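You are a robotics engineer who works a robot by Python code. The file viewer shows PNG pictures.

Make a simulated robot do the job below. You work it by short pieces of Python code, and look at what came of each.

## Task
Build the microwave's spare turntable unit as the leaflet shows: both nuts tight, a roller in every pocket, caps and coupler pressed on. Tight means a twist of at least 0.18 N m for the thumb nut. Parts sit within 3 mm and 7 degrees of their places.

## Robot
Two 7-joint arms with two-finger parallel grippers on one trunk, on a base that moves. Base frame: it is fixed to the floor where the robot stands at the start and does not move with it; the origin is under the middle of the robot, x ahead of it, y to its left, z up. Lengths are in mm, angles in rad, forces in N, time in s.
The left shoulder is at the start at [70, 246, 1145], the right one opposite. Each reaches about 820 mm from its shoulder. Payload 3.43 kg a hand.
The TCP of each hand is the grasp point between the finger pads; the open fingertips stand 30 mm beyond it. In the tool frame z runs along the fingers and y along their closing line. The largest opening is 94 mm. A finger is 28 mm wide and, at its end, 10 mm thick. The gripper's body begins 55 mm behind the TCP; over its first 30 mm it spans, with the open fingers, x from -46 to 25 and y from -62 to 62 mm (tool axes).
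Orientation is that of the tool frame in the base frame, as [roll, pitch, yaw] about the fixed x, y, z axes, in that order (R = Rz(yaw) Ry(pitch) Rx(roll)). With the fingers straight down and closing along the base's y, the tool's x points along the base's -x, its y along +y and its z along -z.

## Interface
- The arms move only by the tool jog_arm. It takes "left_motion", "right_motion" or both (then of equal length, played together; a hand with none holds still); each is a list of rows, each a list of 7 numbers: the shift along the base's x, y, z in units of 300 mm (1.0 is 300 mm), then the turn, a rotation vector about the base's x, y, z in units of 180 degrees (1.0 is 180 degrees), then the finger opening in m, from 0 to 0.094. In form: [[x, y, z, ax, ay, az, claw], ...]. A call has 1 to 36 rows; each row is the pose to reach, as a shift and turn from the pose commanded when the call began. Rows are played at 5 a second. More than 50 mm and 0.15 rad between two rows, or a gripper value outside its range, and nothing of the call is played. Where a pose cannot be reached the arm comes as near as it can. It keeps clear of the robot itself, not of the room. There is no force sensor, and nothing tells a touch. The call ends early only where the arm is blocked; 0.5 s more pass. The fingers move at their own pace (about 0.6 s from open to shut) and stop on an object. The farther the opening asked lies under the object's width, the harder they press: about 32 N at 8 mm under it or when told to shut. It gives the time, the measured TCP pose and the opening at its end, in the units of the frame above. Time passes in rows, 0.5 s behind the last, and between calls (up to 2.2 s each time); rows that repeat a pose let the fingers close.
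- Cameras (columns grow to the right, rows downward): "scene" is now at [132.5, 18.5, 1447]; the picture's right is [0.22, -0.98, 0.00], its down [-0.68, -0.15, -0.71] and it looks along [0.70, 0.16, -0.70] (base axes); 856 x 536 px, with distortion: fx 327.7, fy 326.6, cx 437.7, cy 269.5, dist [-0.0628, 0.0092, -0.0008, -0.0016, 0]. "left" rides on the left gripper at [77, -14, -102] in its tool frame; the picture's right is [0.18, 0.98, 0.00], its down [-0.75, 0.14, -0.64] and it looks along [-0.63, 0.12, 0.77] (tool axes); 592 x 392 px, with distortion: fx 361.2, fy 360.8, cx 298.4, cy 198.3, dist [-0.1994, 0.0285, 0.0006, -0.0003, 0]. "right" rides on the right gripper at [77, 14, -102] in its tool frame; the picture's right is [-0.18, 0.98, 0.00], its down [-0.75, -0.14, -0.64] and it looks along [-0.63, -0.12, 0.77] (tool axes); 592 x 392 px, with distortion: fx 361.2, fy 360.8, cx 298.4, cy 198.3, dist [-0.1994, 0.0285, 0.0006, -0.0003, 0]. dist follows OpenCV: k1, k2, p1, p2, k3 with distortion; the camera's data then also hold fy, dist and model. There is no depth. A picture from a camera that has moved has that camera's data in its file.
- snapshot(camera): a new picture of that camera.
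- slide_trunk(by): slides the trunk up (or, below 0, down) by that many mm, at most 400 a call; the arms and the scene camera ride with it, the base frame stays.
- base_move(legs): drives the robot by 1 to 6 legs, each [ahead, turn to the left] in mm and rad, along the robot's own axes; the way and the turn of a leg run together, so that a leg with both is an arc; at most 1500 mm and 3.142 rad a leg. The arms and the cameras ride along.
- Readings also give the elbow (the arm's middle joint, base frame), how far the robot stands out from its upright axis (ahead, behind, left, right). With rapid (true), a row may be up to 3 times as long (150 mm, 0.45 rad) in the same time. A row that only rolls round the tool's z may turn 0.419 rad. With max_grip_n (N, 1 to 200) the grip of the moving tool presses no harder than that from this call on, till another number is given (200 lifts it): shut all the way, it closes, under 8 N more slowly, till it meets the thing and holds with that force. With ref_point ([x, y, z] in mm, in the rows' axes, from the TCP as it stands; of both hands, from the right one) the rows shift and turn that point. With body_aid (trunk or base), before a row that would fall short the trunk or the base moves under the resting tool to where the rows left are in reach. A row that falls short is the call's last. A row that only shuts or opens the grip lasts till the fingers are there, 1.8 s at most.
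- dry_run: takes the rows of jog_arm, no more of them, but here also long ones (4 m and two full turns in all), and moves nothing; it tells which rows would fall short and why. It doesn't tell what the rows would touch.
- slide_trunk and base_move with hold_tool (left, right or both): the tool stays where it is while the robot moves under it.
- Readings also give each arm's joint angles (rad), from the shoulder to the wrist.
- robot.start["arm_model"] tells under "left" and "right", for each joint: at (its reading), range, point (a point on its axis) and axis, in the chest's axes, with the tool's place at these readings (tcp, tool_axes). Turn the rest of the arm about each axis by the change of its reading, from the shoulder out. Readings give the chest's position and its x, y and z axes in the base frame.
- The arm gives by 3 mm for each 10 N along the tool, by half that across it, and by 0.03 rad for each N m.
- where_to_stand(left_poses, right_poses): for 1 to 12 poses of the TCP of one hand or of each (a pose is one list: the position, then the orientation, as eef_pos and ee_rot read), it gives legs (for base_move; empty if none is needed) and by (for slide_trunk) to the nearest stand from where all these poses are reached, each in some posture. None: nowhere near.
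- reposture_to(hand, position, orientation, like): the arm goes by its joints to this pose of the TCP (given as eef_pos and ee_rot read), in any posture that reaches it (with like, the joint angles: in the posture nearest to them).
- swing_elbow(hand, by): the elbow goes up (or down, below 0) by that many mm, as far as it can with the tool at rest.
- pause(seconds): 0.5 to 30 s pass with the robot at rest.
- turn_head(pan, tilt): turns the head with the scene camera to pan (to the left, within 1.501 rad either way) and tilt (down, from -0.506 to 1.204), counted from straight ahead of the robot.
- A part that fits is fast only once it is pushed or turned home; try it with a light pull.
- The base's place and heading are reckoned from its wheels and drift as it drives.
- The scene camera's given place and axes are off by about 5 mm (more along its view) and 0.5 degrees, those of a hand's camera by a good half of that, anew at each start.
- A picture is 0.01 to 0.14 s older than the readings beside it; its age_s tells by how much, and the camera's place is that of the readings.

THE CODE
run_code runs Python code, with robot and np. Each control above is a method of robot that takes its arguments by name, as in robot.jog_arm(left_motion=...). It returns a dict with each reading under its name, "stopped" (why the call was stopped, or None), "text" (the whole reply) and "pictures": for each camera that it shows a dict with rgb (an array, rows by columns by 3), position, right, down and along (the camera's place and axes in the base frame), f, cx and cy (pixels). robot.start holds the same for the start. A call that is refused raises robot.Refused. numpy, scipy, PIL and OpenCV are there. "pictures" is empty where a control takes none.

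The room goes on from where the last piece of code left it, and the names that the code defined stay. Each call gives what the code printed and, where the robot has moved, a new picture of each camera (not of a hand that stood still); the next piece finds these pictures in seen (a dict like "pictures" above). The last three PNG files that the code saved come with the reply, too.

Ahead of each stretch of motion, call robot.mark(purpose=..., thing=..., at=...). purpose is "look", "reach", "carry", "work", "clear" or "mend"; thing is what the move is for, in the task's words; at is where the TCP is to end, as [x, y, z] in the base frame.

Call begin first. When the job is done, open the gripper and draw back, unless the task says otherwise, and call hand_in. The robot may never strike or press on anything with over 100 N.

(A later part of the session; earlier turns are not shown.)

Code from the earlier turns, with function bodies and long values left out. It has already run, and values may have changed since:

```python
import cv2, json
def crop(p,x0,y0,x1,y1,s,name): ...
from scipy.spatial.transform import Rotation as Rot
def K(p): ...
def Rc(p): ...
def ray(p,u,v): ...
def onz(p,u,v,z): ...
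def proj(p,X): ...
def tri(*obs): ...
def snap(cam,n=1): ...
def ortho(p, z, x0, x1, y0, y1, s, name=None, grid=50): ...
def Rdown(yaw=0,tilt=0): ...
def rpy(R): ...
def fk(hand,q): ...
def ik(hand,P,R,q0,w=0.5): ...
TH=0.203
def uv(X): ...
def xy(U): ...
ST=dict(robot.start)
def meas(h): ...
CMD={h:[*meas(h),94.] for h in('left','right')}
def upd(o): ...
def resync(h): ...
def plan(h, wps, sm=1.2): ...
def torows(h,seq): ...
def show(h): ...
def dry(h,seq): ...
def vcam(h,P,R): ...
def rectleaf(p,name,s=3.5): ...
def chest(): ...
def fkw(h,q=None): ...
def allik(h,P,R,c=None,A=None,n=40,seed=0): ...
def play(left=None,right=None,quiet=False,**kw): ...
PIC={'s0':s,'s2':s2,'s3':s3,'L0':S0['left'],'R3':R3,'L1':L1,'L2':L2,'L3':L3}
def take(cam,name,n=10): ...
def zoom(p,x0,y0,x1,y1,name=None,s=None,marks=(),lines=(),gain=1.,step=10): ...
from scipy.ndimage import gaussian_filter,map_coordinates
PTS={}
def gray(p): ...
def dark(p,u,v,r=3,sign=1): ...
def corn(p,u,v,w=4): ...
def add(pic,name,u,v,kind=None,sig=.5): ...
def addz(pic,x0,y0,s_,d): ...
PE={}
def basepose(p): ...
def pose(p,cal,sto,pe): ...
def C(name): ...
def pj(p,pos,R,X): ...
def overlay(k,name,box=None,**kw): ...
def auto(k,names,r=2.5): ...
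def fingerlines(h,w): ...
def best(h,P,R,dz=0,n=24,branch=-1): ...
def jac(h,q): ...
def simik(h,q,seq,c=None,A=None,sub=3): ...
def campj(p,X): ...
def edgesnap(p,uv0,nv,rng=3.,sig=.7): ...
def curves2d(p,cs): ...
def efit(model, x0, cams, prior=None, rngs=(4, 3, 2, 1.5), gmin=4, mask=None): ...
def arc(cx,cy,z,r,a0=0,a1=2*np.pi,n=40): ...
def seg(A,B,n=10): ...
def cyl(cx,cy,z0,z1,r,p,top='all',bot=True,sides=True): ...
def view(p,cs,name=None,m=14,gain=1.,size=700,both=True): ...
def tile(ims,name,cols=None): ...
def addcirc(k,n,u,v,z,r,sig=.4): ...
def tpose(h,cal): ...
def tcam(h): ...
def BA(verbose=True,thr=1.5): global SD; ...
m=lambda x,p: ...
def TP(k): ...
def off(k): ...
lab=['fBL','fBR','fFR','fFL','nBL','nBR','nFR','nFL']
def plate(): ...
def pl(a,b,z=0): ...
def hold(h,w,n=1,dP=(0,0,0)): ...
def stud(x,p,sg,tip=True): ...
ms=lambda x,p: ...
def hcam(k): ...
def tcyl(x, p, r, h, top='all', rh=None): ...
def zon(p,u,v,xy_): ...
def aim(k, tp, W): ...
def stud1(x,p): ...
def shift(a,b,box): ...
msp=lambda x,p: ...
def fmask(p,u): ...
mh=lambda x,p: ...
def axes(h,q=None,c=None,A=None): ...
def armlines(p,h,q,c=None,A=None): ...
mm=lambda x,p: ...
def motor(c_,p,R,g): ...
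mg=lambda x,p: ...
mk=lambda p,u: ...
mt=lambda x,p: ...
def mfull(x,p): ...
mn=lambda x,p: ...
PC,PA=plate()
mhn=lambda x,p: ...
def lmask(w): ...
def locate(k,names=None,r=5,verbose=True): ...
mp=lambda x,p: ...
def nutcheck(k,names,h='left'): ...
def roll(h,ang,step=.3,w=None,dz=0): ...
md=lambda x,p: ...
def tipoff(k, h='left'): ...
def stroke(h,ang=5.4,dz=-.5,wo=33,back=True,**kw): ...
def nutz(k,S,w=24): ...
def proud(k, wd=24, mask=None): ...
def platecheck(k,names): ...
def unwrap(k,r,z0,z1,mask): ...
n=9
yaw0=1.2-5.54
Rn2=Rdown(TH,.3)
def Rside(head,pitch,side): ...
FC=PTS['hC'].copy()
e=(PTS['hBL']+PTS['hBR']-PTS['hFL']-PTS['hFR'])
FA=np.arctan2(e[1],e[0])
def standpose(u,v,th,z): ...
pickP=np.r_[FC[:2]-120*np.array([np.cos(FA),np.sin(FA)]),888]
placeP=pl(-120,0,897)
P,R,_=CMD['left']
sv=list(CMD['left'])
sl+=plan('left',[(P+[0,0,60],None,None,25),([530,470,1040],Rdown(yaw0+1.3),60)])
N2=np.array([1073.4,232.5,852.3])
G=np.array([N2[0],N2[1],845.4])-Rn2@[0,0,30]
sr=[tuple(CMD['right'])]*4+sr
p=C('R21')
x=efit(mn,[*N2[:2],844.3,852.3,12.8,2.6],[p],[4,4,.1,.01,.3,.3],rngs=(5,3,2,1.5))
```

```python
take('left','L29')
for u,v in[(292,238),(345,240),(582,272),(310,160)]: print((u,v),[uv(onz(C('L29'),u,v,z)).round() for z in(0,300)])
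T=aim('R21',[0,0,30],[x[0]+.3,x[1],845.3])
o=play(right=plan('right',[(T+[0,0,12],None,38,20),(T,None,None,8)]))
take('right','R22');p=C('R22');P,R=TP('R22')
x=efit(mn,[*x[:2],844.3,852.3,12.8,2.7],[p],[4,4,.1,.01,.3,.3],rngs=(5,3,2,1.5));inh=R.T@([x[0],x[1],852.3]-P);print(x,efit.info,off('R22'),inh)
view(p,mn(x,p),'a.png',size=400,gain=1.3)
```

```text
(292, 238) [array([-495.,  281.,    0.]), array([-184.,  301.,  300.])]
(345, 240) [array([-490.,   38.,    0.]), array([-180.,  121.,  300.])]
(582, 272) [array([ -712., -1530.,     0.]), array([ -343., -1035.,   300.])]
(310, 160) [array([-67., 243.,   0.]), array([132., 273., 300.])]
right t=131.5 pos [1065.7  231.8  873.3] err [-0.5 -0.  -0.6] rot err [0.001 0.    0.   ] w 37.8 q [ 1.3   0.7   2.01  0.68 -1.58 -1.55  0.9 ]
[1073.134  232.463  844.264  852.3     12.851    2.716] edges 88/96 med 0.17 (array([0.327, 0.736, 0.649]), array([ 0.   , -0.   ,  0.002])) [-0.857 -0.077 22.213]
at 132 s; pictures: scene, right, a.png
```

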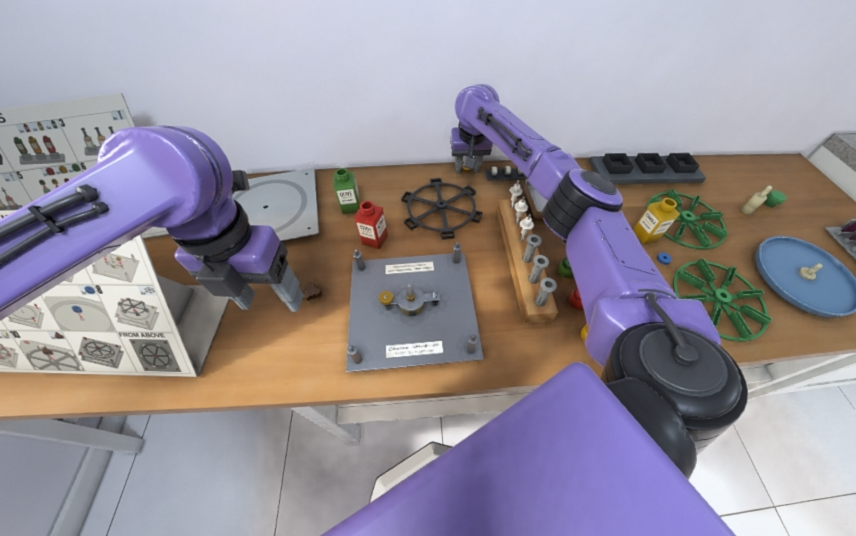

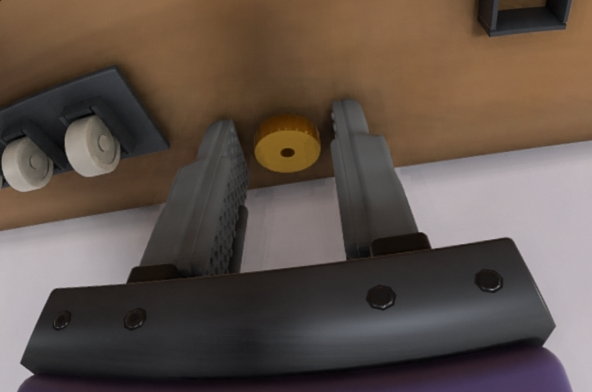

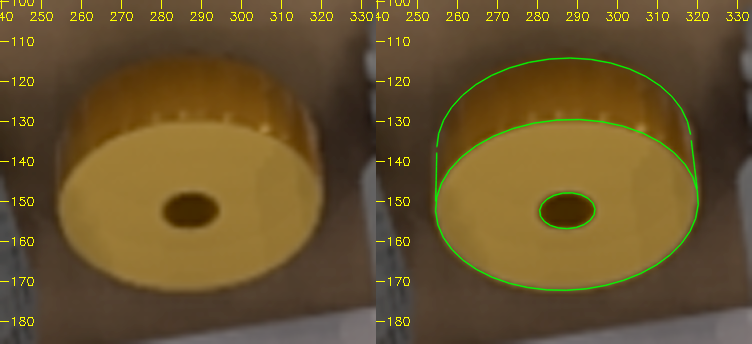

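```python
o=play(right=hold('right',30,1)+hold('right',0,3),max_grip_n=20)
take('right','R23');t=hcam('R23')
def rmask(w):
    t=tcam('right');a=campj(t,[[14,w/2+1,30],[-14,w/2+1,30],[14,w/2-1,0],[-14,w/2-1,0]])[:,0].min()
    return lambda p,u:u[:,0]<a-1.5
mhn=lambda x,p:tcyl(x,p,12.85,8,rh=2.7)
xh=efit(mhn,[inh[0],0,inh[2],.3],[t],[2,1,.01,.01],mask=rmask(24));print(xh,efit.info)
tpn=xh[:3]+Rot.from_euler('y',.3).apply([0,0,12])
SR=pl(0,-45);Rs=Rdown(2.3,.3);T=np.r_[SR[:2],894.5]-Rs@tpn
robot.mark(purpose="carry",thing="far thumb nut",at=T.tolist())
P=CMD['right'][0]
seq=plan('right',[(P+[-3,0,30],None,None,20),(P+[-50,-5,105],Rdown(TH+.2,.3),None),(T+[15,0,55],Rs,None),(T+[0,0,14],None,None,22),(T,None,None,8)])
o=play(right=seq)
take('right','R24');t=hcam('R24')
xh2=efit(mhn,xh,[t],[2,1,.01,.05],mask=rmask(24));print(xh2,efit.info,off('R24'))
tile([view(t,mhn(xh2,t),size=420,gain=1.3)],'a.png')
overlay('R24','b.png',(0,0,592,280));
```

```text
right t=133.1 pos [1065.3  232.   873.6] err [-0.9  0.2 -0.3] rot err [0.001 0.    0.001] w 24.2 q [ 1.3   0.7   2.01  0.68 -1.58 -1.55  0.9 ]
[-1.065  0.149 22.213  0.312] edges 71/96 med 0.16
right t=138.1 pos [656.3 253.6 926. ] err [ 1.1 -0.  -1.4] rot err [-0.    -0.002 -0.001] w 24.2 q [ 1.04  1.3   2.1   2.29 -0.95 -1.73 -0.14]
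[-1.007  0.162 22.213  0.317] edges 68/96 med 0.19 (array([-0.572,  0.733,  0.834]), array([-0.   ,  0.   , -0.002]))
at 138 s; pictures: scene, right, a.png, b.png
```

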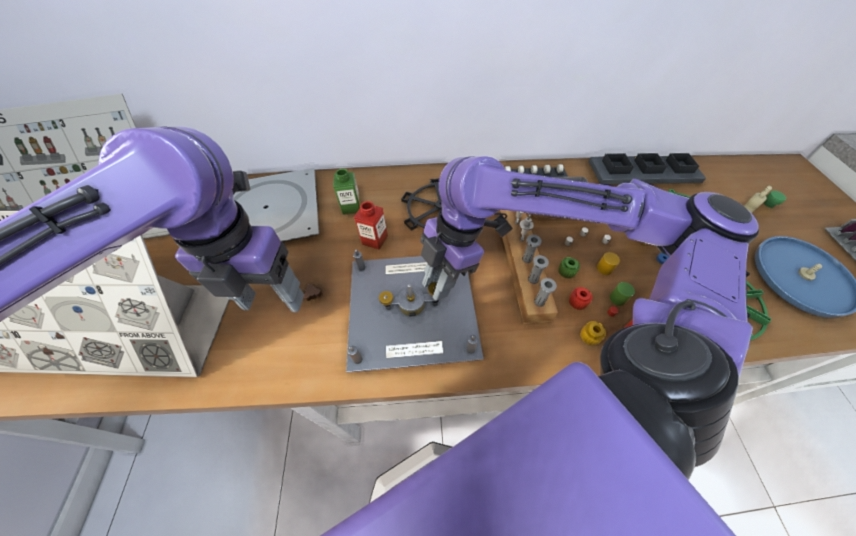

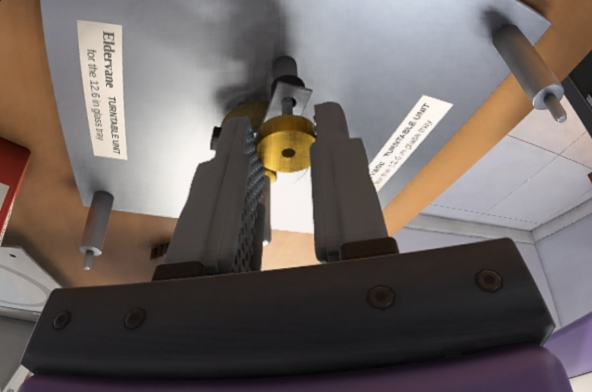

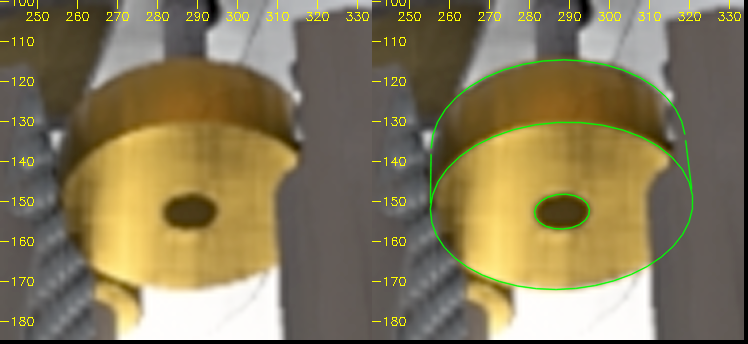

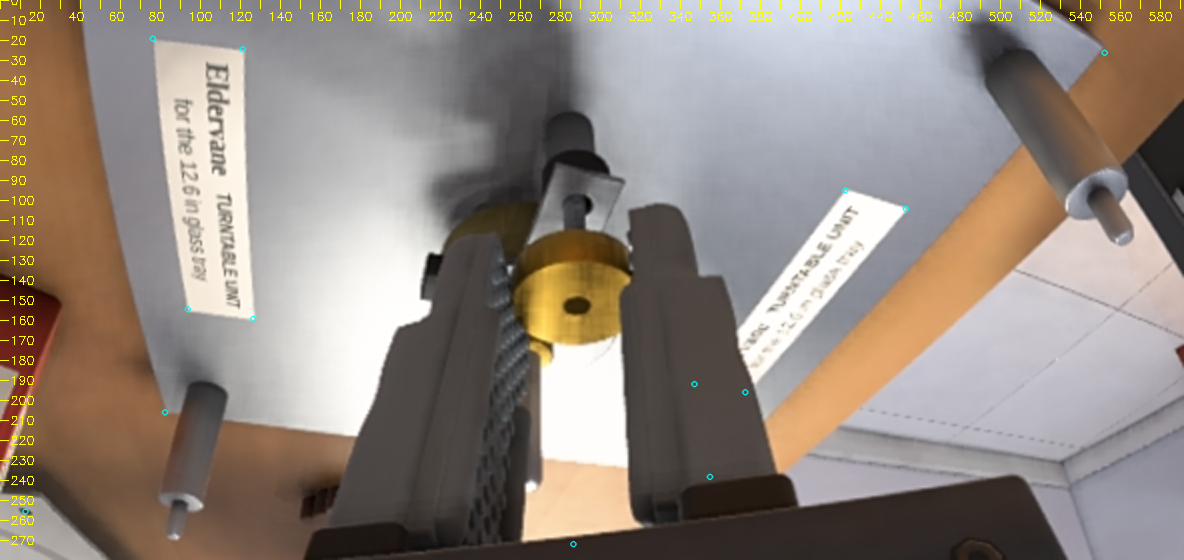

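```python
LR=['fFR','fBR','fFL','fBL','nBR','nFR']
locate('R24',LR);P,R=TP('R24');tpn=xh2[:3]+Rot.from_euler('y',.308).apply([0,0,12])
p=C('R24');x=efit(lambda x,p:cyl(x[0],x[1],PC[2],860,6.0,p,top=None)+cyl(x[0],x[1],876,882,2.5,p,top=None,bot=False),SR[:2],[p],[3,3],rngs=(3,2,1.5))
print('nut',P+R@tpn,'stud',SR,x,efit.info,off('R24'))
S2=(SR[:2]+x)/2
T=aim('R24',tpn,[*S2,892.]);print(T-CMD['right'][0])
o=play(right=plan('right',[(T,None,None,3),(T+[0,0,-6],None,None,2.5)],sm=.5))
take('right','R25');locate('R25',LR);P,R=TP('R25');t=hcam('R25')
x=efit(mhn,xh2,[t],[2,1,.01,.05],mask=rmask(24));print(x,efit.info,'nut',P+R@tpn,off('R25'))
zoom('R25',240,70,340,180,'a.png',s=4);
```

```text
R24 pose fix [ 0.33  0.01 -0.12 -0.76  0.45 -1.1 ] res px [[0.0, -0.1], [-0.2, 0.0], [0.1, -0.2], [-0.0, -0.3], [-0.1, 0.5], [0.0, 0.0]]
nut [651.085 258.3   893.481] stud [650.039 259.173   0.   ] [650.27  258.915] edges 47/52 med 0.20 (array([-0.961,  0.721,  0.998]), array([ 0.001,  0.   , -0.001]))
[-0.93   0.744 -1.481]
right t=139.1 pos [655.  253.5 920.2] err [ 0.7 -0.9  0.3] rot err [-0.002 -0.002 -0.003] w 24.2 q [ 1.03  1.3   2.09  2.29 -0.98 -1.71 -0.14]
R25 pose fix [-0.13  0.3  -0.13 -0.71  1.06 -0.32] res px [[-0.3, -0.3], [-0.1, -0.0], [0.4, -0.2], [0.4, -0.1], [-0.4, 0.6], [0.2, 0.2]]
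[-1.033  0.143 22.213  0.315] edges 66/96 med 0.15 nut [649.836 258.582 886.747] (array([-0.597,  1.169,  0.241]), array([0.001, 0.001, 0.001]))
at 139 s; pictures: scene, right, a.png
```

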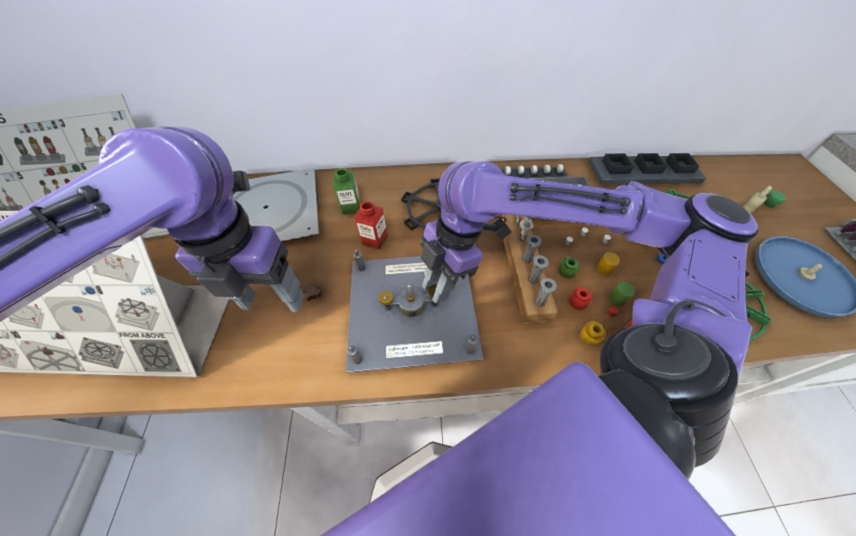

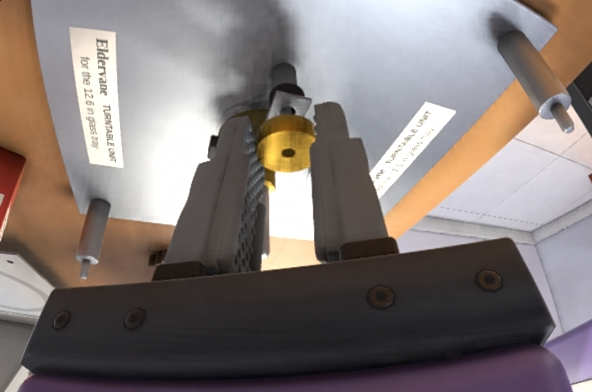

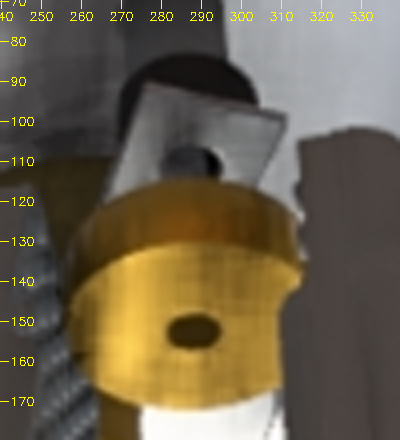

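```python
P=CMD['right'][0]
o=play(right=plan('right',[(P+[.2,.3,-9.3],None,None,3)],sm=.5))
take('right','R26');locate('R26',LR);P,R=TP('R26');t=hcam('R26')
x=efit(mhn,xh2,[t],[2,1,.01,.05],mask=rmask(24));print(x,efit.info,'nut',P+R@tpn,off('R26'))
zoom('R26',260,120,320,180,'a.png',s=6);
sv=list(CMD['right']);seq=hold('right',34,1);CMD['right']=list(seq[-1])
Tn=np.r_[SR[:2]+[-.3,.6],910.]
seq+=plan('right',[(Tn,Rdown(2.5),None,10)],sm=.3);CMD['right']=list(seq[-1]);seq+=roll('right',2.2,.41);CMD['right']=sv
print(dry('right',seq+[(Tn,Rdown(4.7-.4*i),0) for i in range(14)]))
```

```text
right t=140.2 pos [655.5 254.  912. ] err [ 1.  -0.7  1.4] rot err [-0.001 -0.003 -0.003] w 24.2 q [ 1.02  1.3   2.08  2.28 -1.   -1.69 -0.16]
R26 pose fix [ 0.41 -0.08  0.06 -0.98  0.53 -0.59] res px [[-0.1, -0.2], [-0.3, 0.1], [0.2, -0.3], [0.2, -0.2], [-0.0, 0.6], [0.0, 0.1]]
[-0.944  0.087 22.212  0.311] edges 63/96 med 0.23 nut [650.424 258.408 879.39 ] (array([-0.925,  1.685, -1.703]), array([0.   , 0.003, 0.   ]))
every row is in reach
at 140 s; pictures: scene, right, a.png
```

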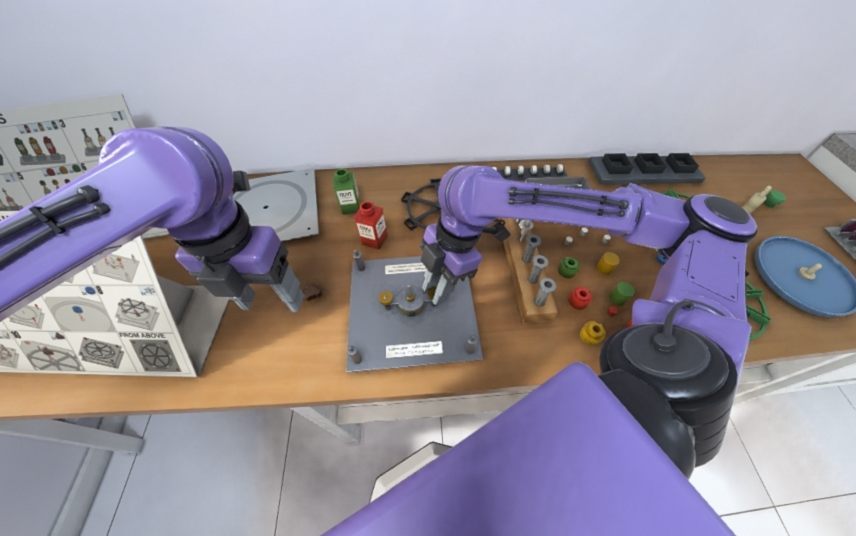

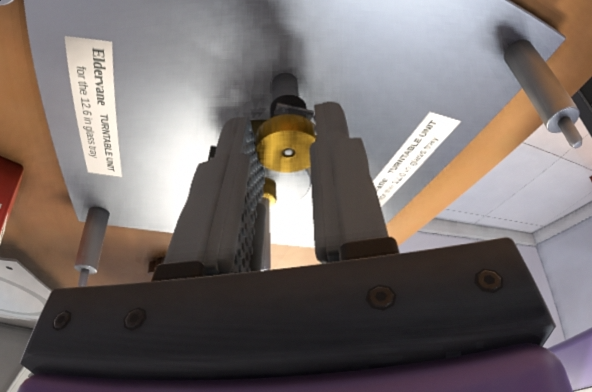

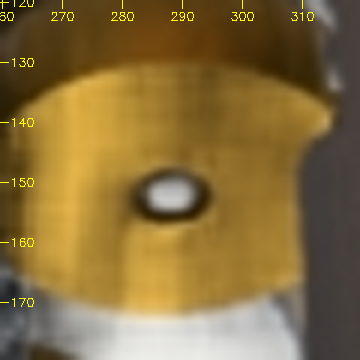

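```python
robot.mark(purpose="work",thing="far thumb nut",at=Tn.tolist())
o=play(right=seq)
take('right','R27');t=hcam('R27');P,R=TP('R27')
x=efit(lambda x,p:tcyl([x[0],x[1],x[2],0],p,12.85,8,rh=2.7),[0,0,P[2]-890.3],[t],[3,3,.01],rngs=(6,4,2,1.5));print(x,efit.info,off('R27'))
print([l for l in o['text'].split('\n') if 'allow' in l])
```

```text
right t=143.0 pos [650.6 259.8 910.5] err [0.9 0.  0.5] rot err [-0.005 -0.001  0.008] w 34.1 q [ 0.97  1.05  2.15  2.29 -0.95 -2.25 -2.08]
[ 0.718  0.004 19.413] edges 89/96 med 0.29 (array([-0.405,  1.02 ,  0.286]), array([ 0.003,  0.001, -0.007]))
["right joints allow a turn about the tool's z of: [5.236, -1.222]"]
at 143 s; pictures: scene, right
```

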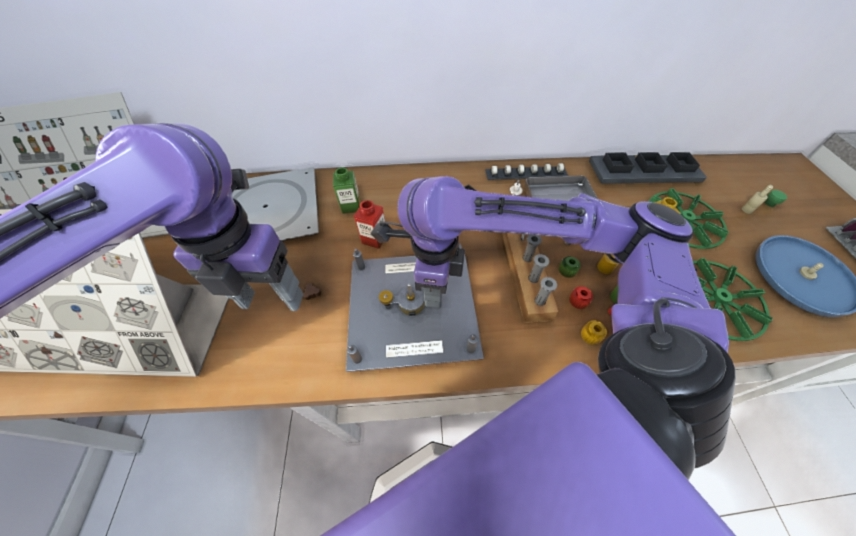

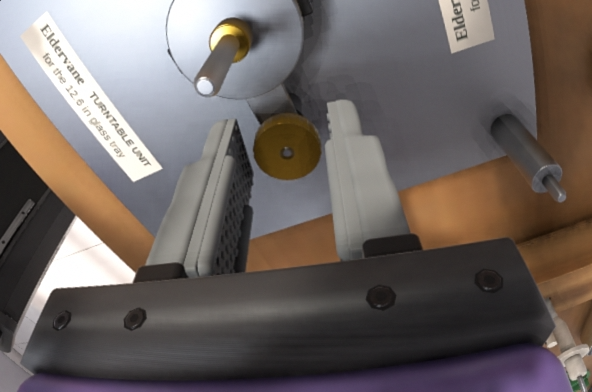

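```python
dP=R@[.5,0,0]
o=play(right=hold('right',0,1,dP),max_grip_n=20,quiet=True)
o=stroke('right',ang=4.9,dz=-1.2,back=False)
take('right','R28');proud('R28',mask=rmask(24))
o=stroke('right',ang=5.6,dz=-.5)
take('right','R29');proud('R29',mask=rmask(24))
tile([zoom(k,250,105,325,185,s=6,gain=1.4) for k in('R28','R29')],'a.png')
```

```text
right t=147.1 pos [650.6 260.6 910.3] err [0.9 0.3 1.5] rot err [-0.    -0.003 -0.003] w 24.7 q [ 1.53  1.13  1.56  2.28 -1.02 -1.88  2.65]
R28 nut [ 0.55 -0.16 20.   12.86] edges 25/40 med 0.12 tip px 288.45 148.92 proud -2.53
right t=154.8 pos [649.9 259.7 907.7] err [ 0.2 -0.6 -0.6] rot err [-0.002  0.    -0.008] w 24.0 q [ 1.63  1.12  1.47  2.28 -1.   -1.84  2.64]
R29 nut [-0.39 -0.17 20.   12.94] edges 25/40 med 0.14 tip px 288.04 152.56 proud -1.33
at 155 s; pictures: scene, right, a.png
```

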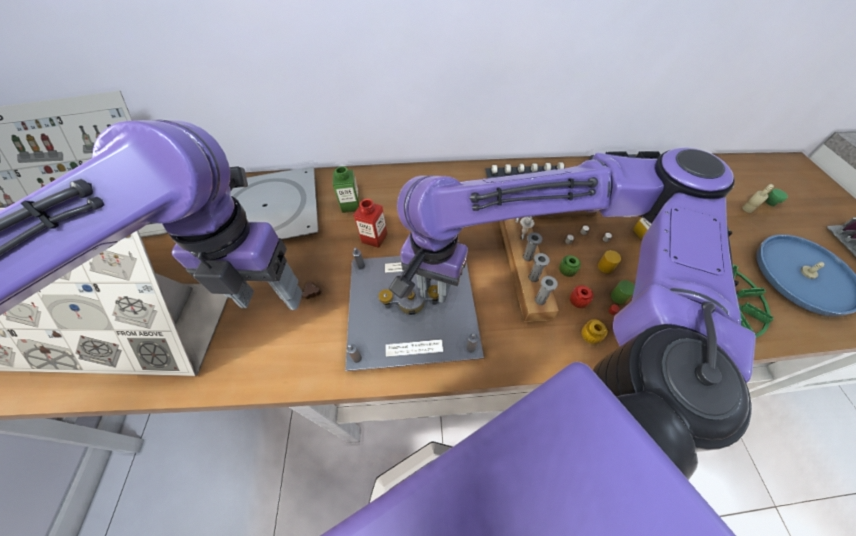

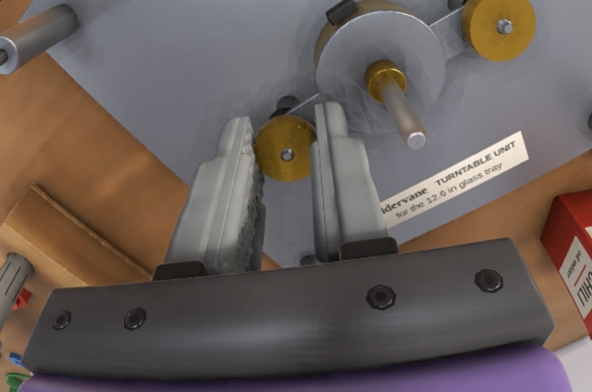

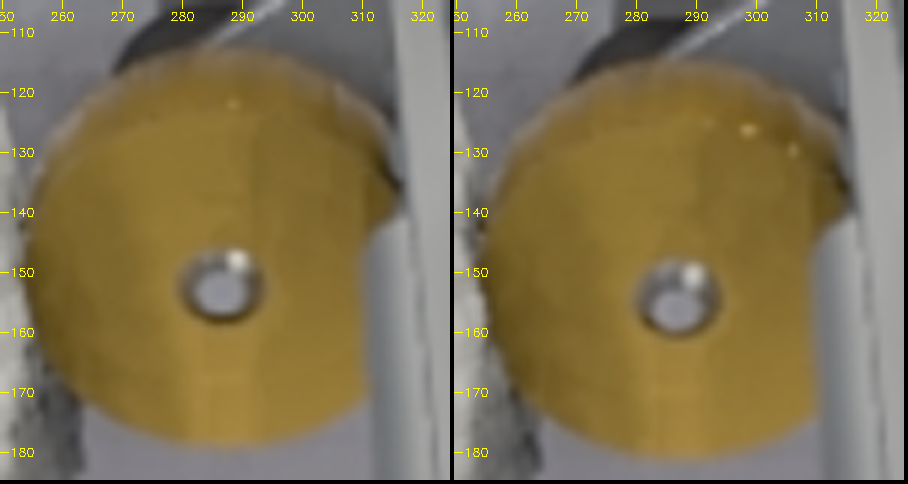

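```python
def proud(k,mask):
    t=hcam(k);x=efit(lambda x,p:[arc(x[0],x[1],x[2],x[3])],[0,0,20,12.8],[t],[2,2,.001,.5],mask=mask,rngs=(6,4,2,1.5))
    best=None
    for z0 in(20,19,18,17):
        y=efit(lambda y,p:[arc(x[0],x[1],y[0],y[1],np.pi/2+.2,3*np.pi/2-.2,14)],[z0,1.55],[t],[2,.05],rngs=(1.5,1.5))
        g=edgesnap(t,*curves2d(t,[arc(x[0],x[1],y[0],1.55,np.pi/2,3*np.pi/2,14)]),1.)[1].mean()
        if best is None or g>best[0]: best=(g,y)
    print(k,'nut',x.round(2),'proud %.2f'%(20-best[1][0]))
for k in('R28','R29'): proud(k,rmask(24))
for k,a,dz in(('R30',5.6,-.5),('R31',5.6,-.4),('R32',3.4,-.2)):
    o=stroke('right',ang=a,dz=dz);take('right',k);proud(k,rmask(24))
tile([zoom(k,268,138,306,176,s=9,gain=1.4,step=5) for k in('R29','R30','R31','R32')],'a.png')
```

```text
R28 nut [ 0.55 -0.16 20.   12.87] proud 0.57
R29 nut [-0.39 -0.17 20.   12.94] proud 1.03
right t=162.8 pos [649.7 260.8 906.6] err [-0.   0.5 -1.2] rot err [-0.     0.002  0.   ] w 24.3 q [ 1.6   1.12  1.49  2.28 -1.   -1.85  2.63]
R30 nut [ 0.72  0.49 20.   14.04] proud -0.88
right t=171.2 pos [649.5 260.  906.7] err [-0.2 -0.3 -0.7] rot err [ 0.     0.003 -0.005] w 24.7 q [ 1.62  1.12  1.48  2.28 -0.99 -1.85  2.64]
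R31 nut [ 0.79  0.59 20.   14.26] proud -0.21
right t=177.0 pos [650.1 259.7 908.6] err [ 0.4 -0.6  1.4] rot err [0.002 0.004 0.004] w 24.1 q [ 1.62  1.13  1.48  2.28 -1.   -1.84  2.62]
R32 nut [-0.04  0.29 20.   13.15] proud -0.71
at 177 s; pictures: scene, a.png
```

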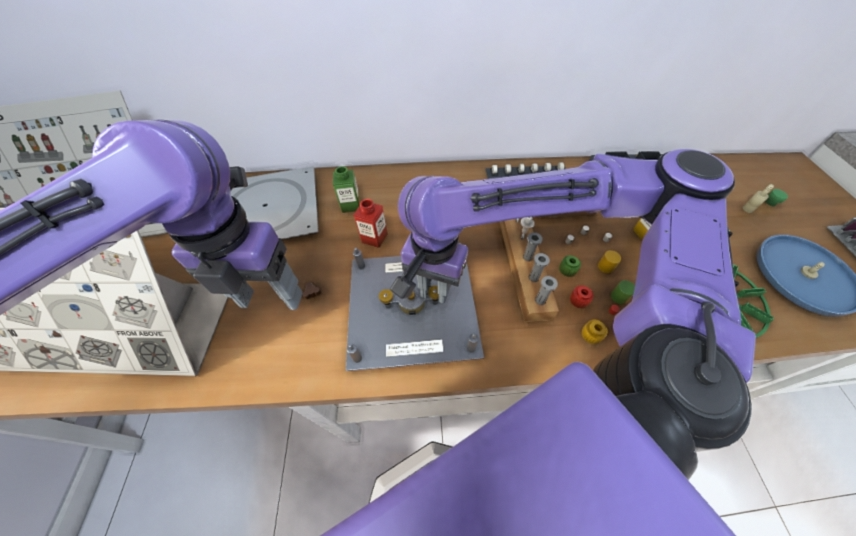

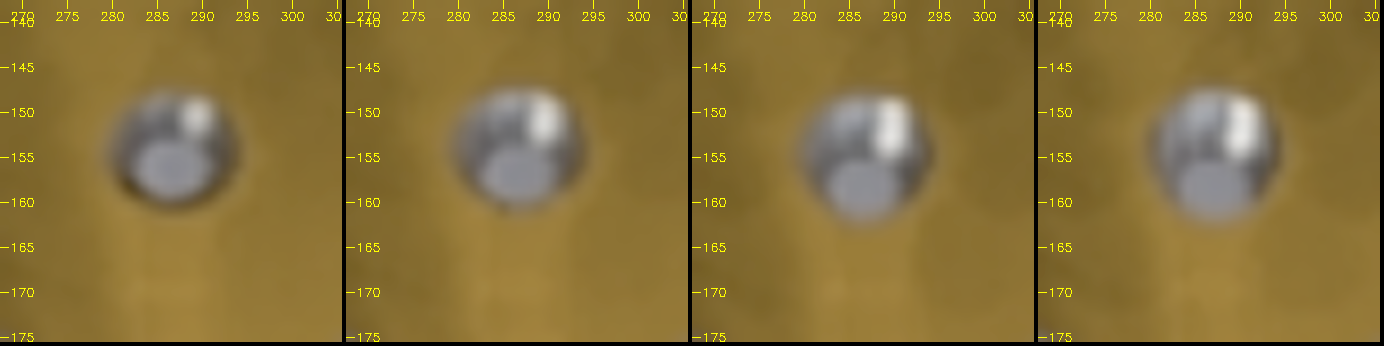

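```python
o=stroke('right',ang=1.8,dz=0,max_grip_n=32);take('right','R33',20)
o=play(right=roll('right',-.13,.13,0));take('right','R34',20)
tile([zoom(k,250,105,325,185,s=6,gain=1.4) for k in('R32','R33','R34')],'a.png')
def prof(k):
    t=hcam(k);im=t['rgb'].astype(float);s_=(im[...,2]/im.sum(2))[135:175,283:291].mean(1);th=(s_.max()+s_.min())/2;i=np.where(s_>th)[0]
    a=i[0]-(s_[i[0]]-th)/(s_[i[0]]-s_[i[0]-1]);b=i[-1]+(s_[i[-1]]-th)/(s_[i[-1]]-s_[i[-1]+1]);return round(b-a,2)
print({k:prof(k) for k in('R29','R30','R31','R32','R33','R34')})
for k in('R33','R34'):
    e=PE.get(k,np.zeros(6));platecheck(k,['fFL','fBL']);
```

```text
right t=180.8 pos [650.6 259.6 908.9] err [ 0.9 -0.7  1.7] rot err [-0.004  0.002  0.003] w 24.0 q [ 1.66  1.12  1.46  2.28 -0.97 -1.85  2.63]
right t=181.9 pos [650.6 259.6 908.8] err [ 0.9 -0.7  1.6] rot err [-0.002  0.002  0.004] w 24.0 q [ 1.68  1.12  1.44  2.28 -0.97 -1.83  2.75]
{'R29': np.float64(11.48), 'R30': np.float64(12.75), 'R31': np.float64(13.8), 'R32': np.float64(14.3), 'R33': np.float64(14.33), 'R34': np.float64(14.4)}
R33 turn 0.0123 shift [ 0.48 -0.32] res 0.15
R34 turn 0.0125 shift [1.14 0.33] res 0.09
at 182 s; pictures: scene, right, a.png
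```

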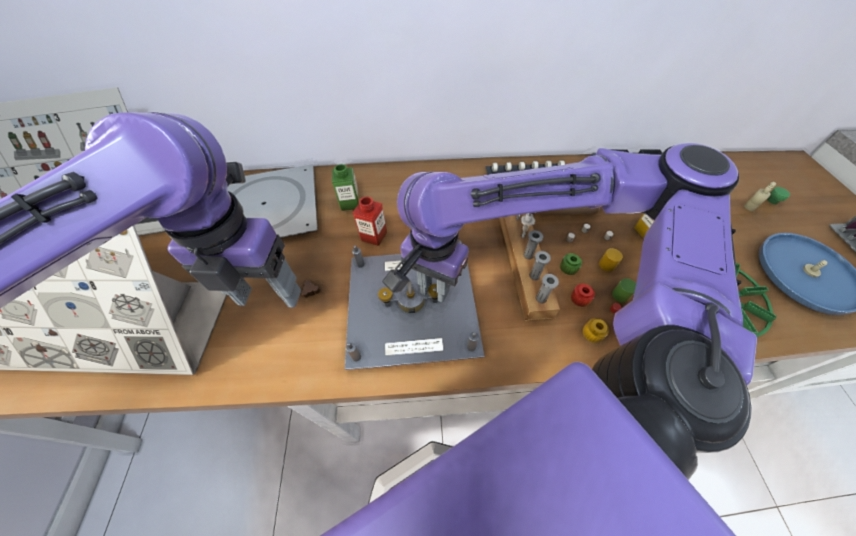

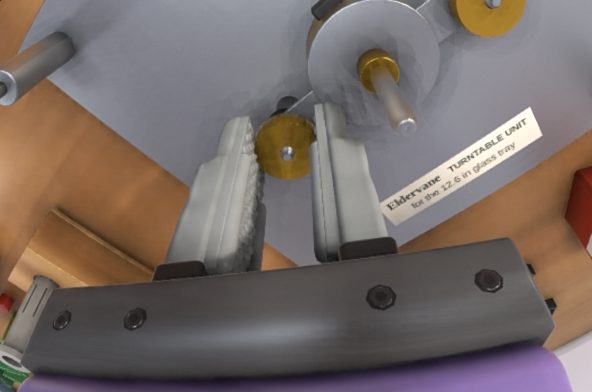

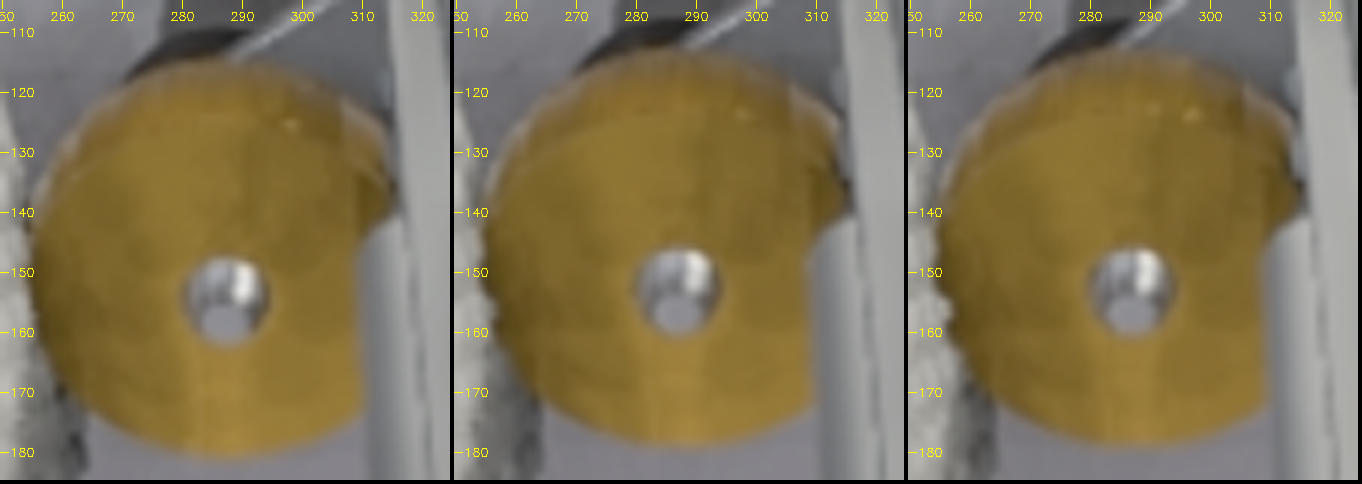

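```python
print(ST['chest position'],ST['robot x, y, heading'])
def polar(k):
    t=hcam(k);x=efit(lambda x,p:[arc(x[0],x[1],x[2],x[3],1.9,4.4,30),arc(x[0],x[1],x[2]+8,x[3],-1.2,1.,20)],[0,0,20,12.85],[t],[2,2,.001,.1],mask=rmask(24),rngs=(4,2,1.5))
    a=np.linspace(-1.6,1.3,580);rows=[]
    for z in np.linspace(-3,11,70):
        q=campj(t,np.c_[x[0]+12.85*np.cos(a),x[1]+12.85*np.sin(a),np.full(len(a),20+z)]);rows.append(map_coordinates(gray(t),[q[:,1],q[:,0]],order=3))
    im=np.array(rows);im=gaussian_filter(im,(2,1))-gaussian_filter(im,(2,16));return a,im
ims=[]
for k in('R28','R29','R30','R31','R32','R33','R34'):
    a,im=polar(k);ims.append(np.clip(128+im*30,0,255).astype('u1')[...,None].repeat(3,2))
    s_=im[20:55,130:450].mean(0)*np.hanning(320);ns=np.arange(16,60);F=np.array([(s_*np.exp(-1j*n*a[130:450])).sum() for n in ns]);j=abs(F).argmax()
    print(k,ns[j],abs(F[j]).round(1),[(n,abs(F[n-16]).round(0),np.angle(F[n-16]).round(2)) for n in(24,30,32,36,40)])
tile([cv2.resize(i,None,fx=2,fy=1.5) for i in ims],'a.png',1)
```

```text
[228.5, 172.5, 1103.8] [226.1, 170.0, 0.693]
R28 22 107.5 [(24, np.float64(92.0), np.float64(-3.09)), (30, np.float64(13.0), np.float64(-1.2)), (32, np.float64(11.0), np.float64(2.78)), (36, np.float64(48.0), np.float64(-3.11)), (40, np.float64(40.0), np.float64(-2.73))]
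R29 25 65.6 [(24, np.float64(64.0), np.float64(-2.75)), (30, np.float64(41.0), np.float64(-1.85)), (32, np.float64(29.0), np.float64(-2.22)), (36, np.float64(37.0), np.float64(-2.99)), (40, np.float64(34.0), np.float64(2.98))]
R30 28 93.2 [(24, np.float64(44.0), np.float64(0.84)), (30, np.float64(81.0), np.float64(1.76)), (32, np.float64(58.0), np.float64(1.7)), (36, np.float64(50.0), np.float64(1.34)), (40, np.float64(14.0), np.float64(2.31))]
R31 26 71.3 [(24, np.float64(69.0), np.float64(-1.99)), (30, np.float64(42.0), np.float64(-0.92)), (32, np.float64(47.0), np.float64(-1.48)), (36, np.float64(56.0), np.float64(-1.72)), (40, np.float64(42.0), np.float64(-2.19))]
R32 28 95.7 [(24, np.float64(70.0), np.float64(-2.64)), (30, np.float64(83.0), np.float64(-0.42)), (32, np.float64(59.0), np.float64(-0.5)), (36, np.float64(42.0), np.float64(-0.71)), (40, np.float64(13.0), np.float64(1.08))]
R33 25 73.6 [(24, np.float64(73.0), np.float64(-2.12)), (30, np.float64(60.0), np.float64(-0.43)), (32, np.float64(59.0), np.float64(-0.54)), (36, np.float64(53.0), np.float64(-0.18)), (40, np.float64(24.0), np.float64(2.0))]
R34 23 82.9 [(24, np.float64(78.0), np.float64(-2.21)), (30, np.float64(74.0), np.float64(-0.07)), (32, np.float64(74.0), np.float64(-0.05)), (36, np.float64(76.0), np.float64(0.34)), (40, np.float64(41.0), np.float64(1.5))]
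at 182 s; pictures: a.png
```

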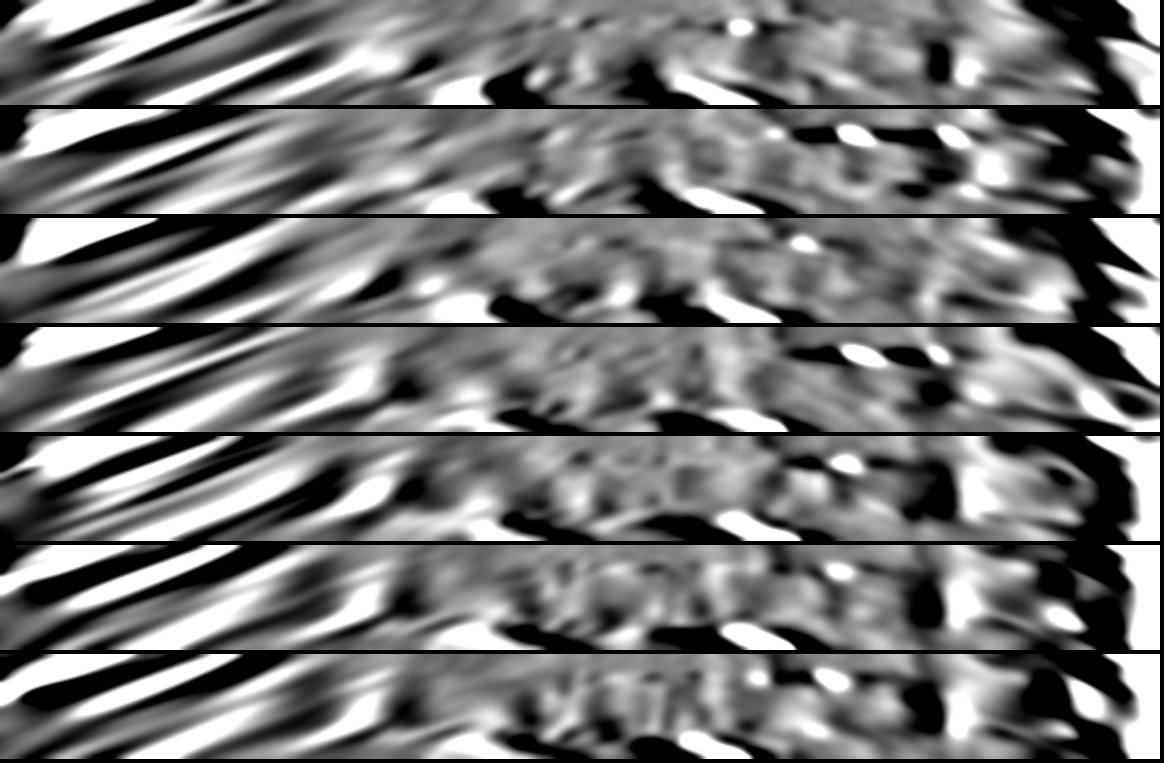

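```python
o=play(right=roll('right',-.06,.06,0));take('right','R35',30)
ims=[]
for k in('R33','R34','R35'):
    a,im=polar(k);ims.append(np.clip(128+im*30,0,255).astype('u1')[...,None].repeat(3,2))
tile([cv2.resize(i,None,fx=2,fy=1.5) for i in ims],'a.png',1);print(prof('R35'))
def sharp(k):
    p=dict(PIC[k]);im=p['rgb'].astype('f4');p['rgb']=np.clip(im+3*(im-cv2.GaussianBlur(im,(0,0),1.5)),0,255).astype('u1');return p
tile([zoom(sharp(k),250,108,320,145,s=10,gain=1.3) for k in('R33','R34','R35','R22')],'b.png',2)
```

```text
right t=182.4 pos [650.6 259.6 908.8] err [ 0.9 -0.7  1.6] rot err [-0.001  0.002  0.01 ] w 24.0 q [ 1.7   1.12  1.43  2.28 -0.98 -1.83  2.8 ]
14.36
at 182 s; pictures: scene, right, a.png, b.png
```

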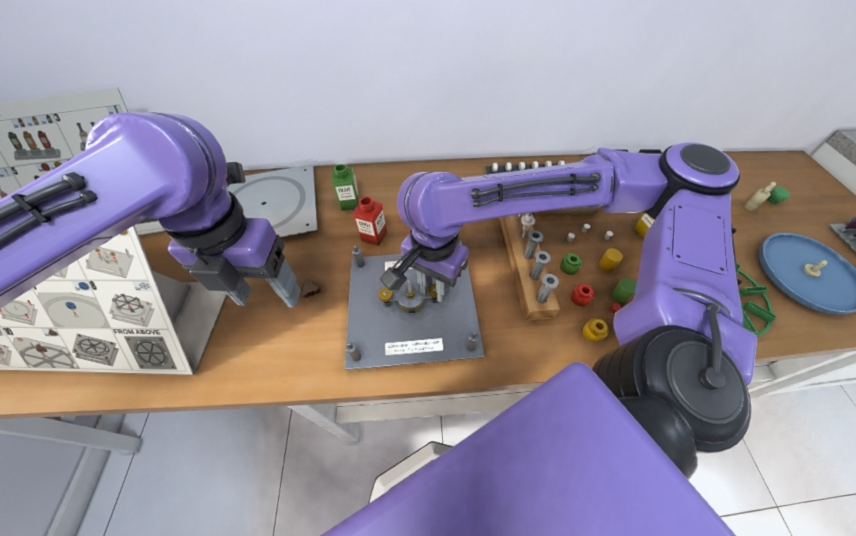

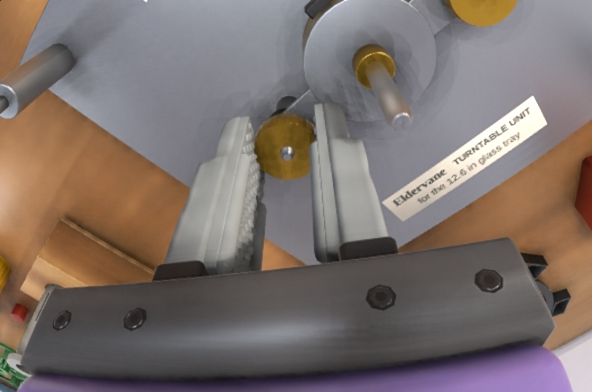

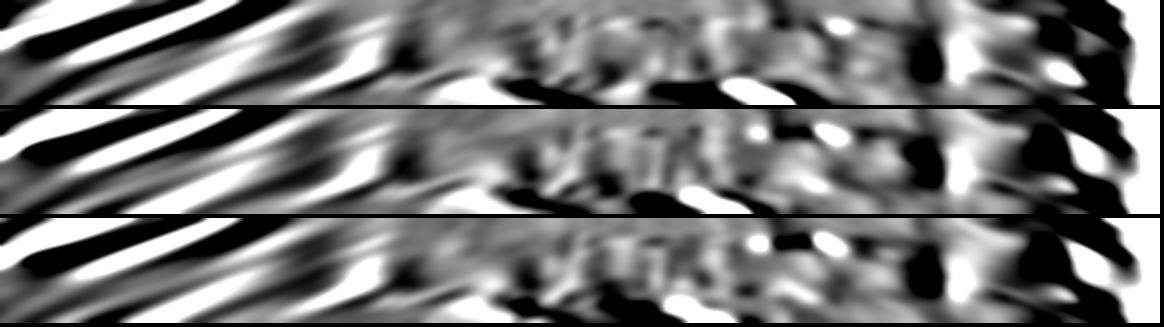

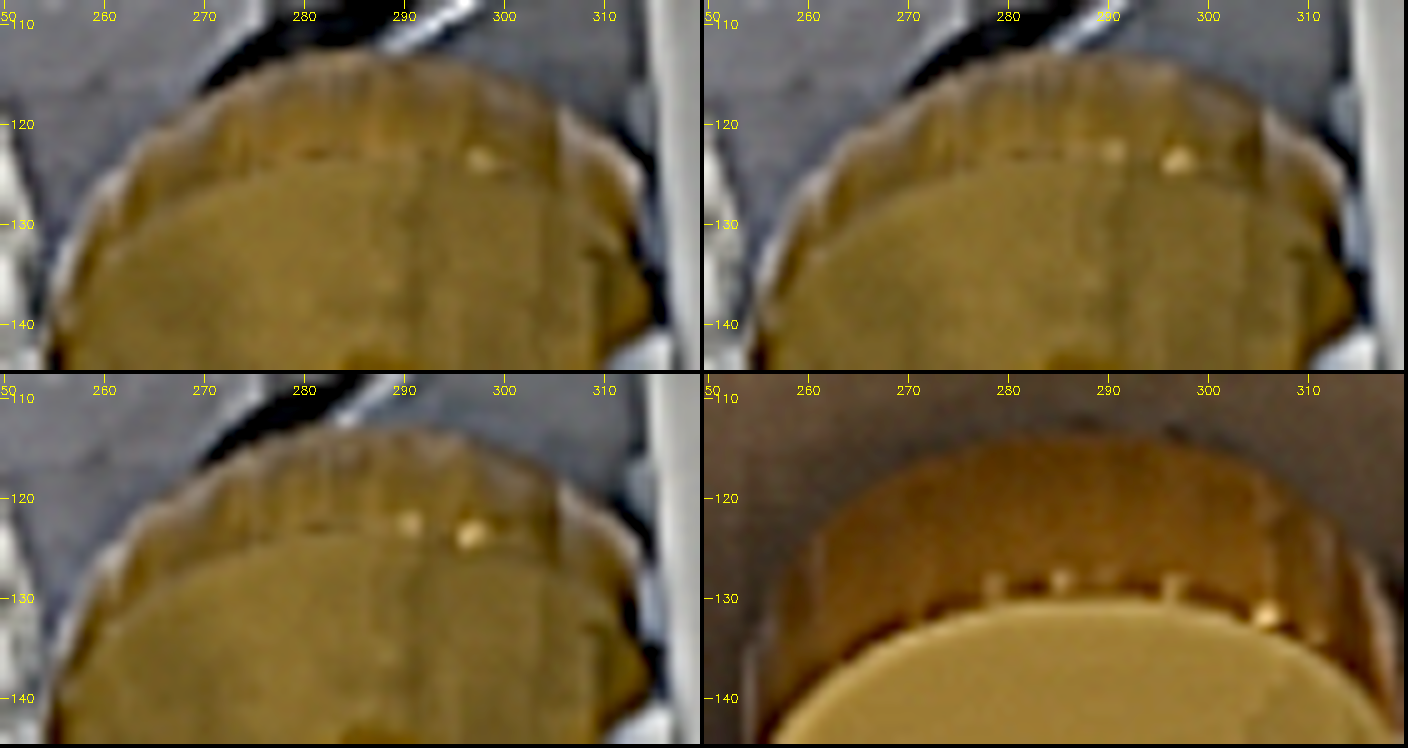

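```python
def relyaw(ka,kb,z=848.,box=(380,90,560,230)):
    # turn of the hand about the stud between two pictures, from the plate's label, both mapped with picture a's pose
    pa=C(ka);pb=dict(pa);pb['rgb']=PIC[kb]['rgb'];c_=np.mean([PTS[n] for n in lab[:4]],0)
    A_,B_=[gray({'rgb':ortho(p,z,c_[0]-32,c_[0]+32,c_[1]-60,c_[1]+40,4,grid=0)}) for p in(pa,pb)]
    M=cv2.findTransformECC(A_,B_,np.eye(2,3,dtype='f4'),cv2.MOTION_EUCLIDEAN)[1];ctr=np.array([200,128,1.]);d=(M@ctr-ctr[:2])/4
    return round(float(np.arctan2(M[1,0],M[0,0])),4),d.round(2)
o=play(right=hold('right',34,2));take('right','R36',30)
print(relyaw('R35','R36'))
def feats(k):
    p=PIC[k];return np.array([corn(p,*proj(C(k),PTS[n]),4) for n in('fFL','fBL','fBR')])
for k in('R29','R30','R31','R32','R33','R34','R35','R36'):
    p=C(k);t=hcam(k);F=[corn(PIC[k],*proj(p,PTS[n]),4) for n in('fFL','fBL','fBR')]
    X=np.array([onz(t,u,v,TP(k)[0][2]-848)[:2] for u,v in F]);a=np.mean([np.arctan2(x_[1],x_[0]) for x_ in X[:2]]);e=X[1]-X[2]
    cy=np.arctan2(-PIC[k]['cmd'][1][1,0],-PIC[k]['cmd'][1][0,0]);print(k,'cmd yaw %.3f'%cy,'bearing-cmd %.4f'%(a-cy),'label-cmd %.4f'%(np.arctan2(e[1],e[0])-cy),'read %.4f'%-off(k)[1][2])
```

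```text
right t=183.1 pos [649.9 260.1 905.4] err [ 0.2 -0.2 -1.8] rot err [-0.002  0.002 -0.001] w 33.9 q [ 1.69  1.12  1.42  2.28 -0.98 -1.83  2.81]
(-0.0123, array([-1.26, -0.34]))
R29 cmd yaw -0.200 bearing-cmd 2.0858 label-cmd 1.3465 read -0.0089
R30 cmd yaw -0.200 bearing-cmd 2.0910 label-cmd 1.3367 read 0.0021
R31 cmd yaw -0.200 bearing-cmd 2.0882 label-cmd 1.3324 read -0.0040
R32 cmd yaw -0.200 bearing-cmd 2.1014 label-cmd 1.3462 read 0.0045
R33 cmd yaw -0.200 bearing-cmd 2.0956 label-cmd 1.3415 read 0.0031
R34 cmd yaw -0.330 bearing-cmd 2.0959 label-cmd 1.3417 read 0.0047
R35 cmd yaw -0.390 bearing-cmd 2.1074 label-cmd 1.3500 read 0.0094
R36 cmd yaw -0.390 bearing-cmd 2.0858 label-cmd 1.3359 read -0.0010
at 183 s; pictures: scene, right
```

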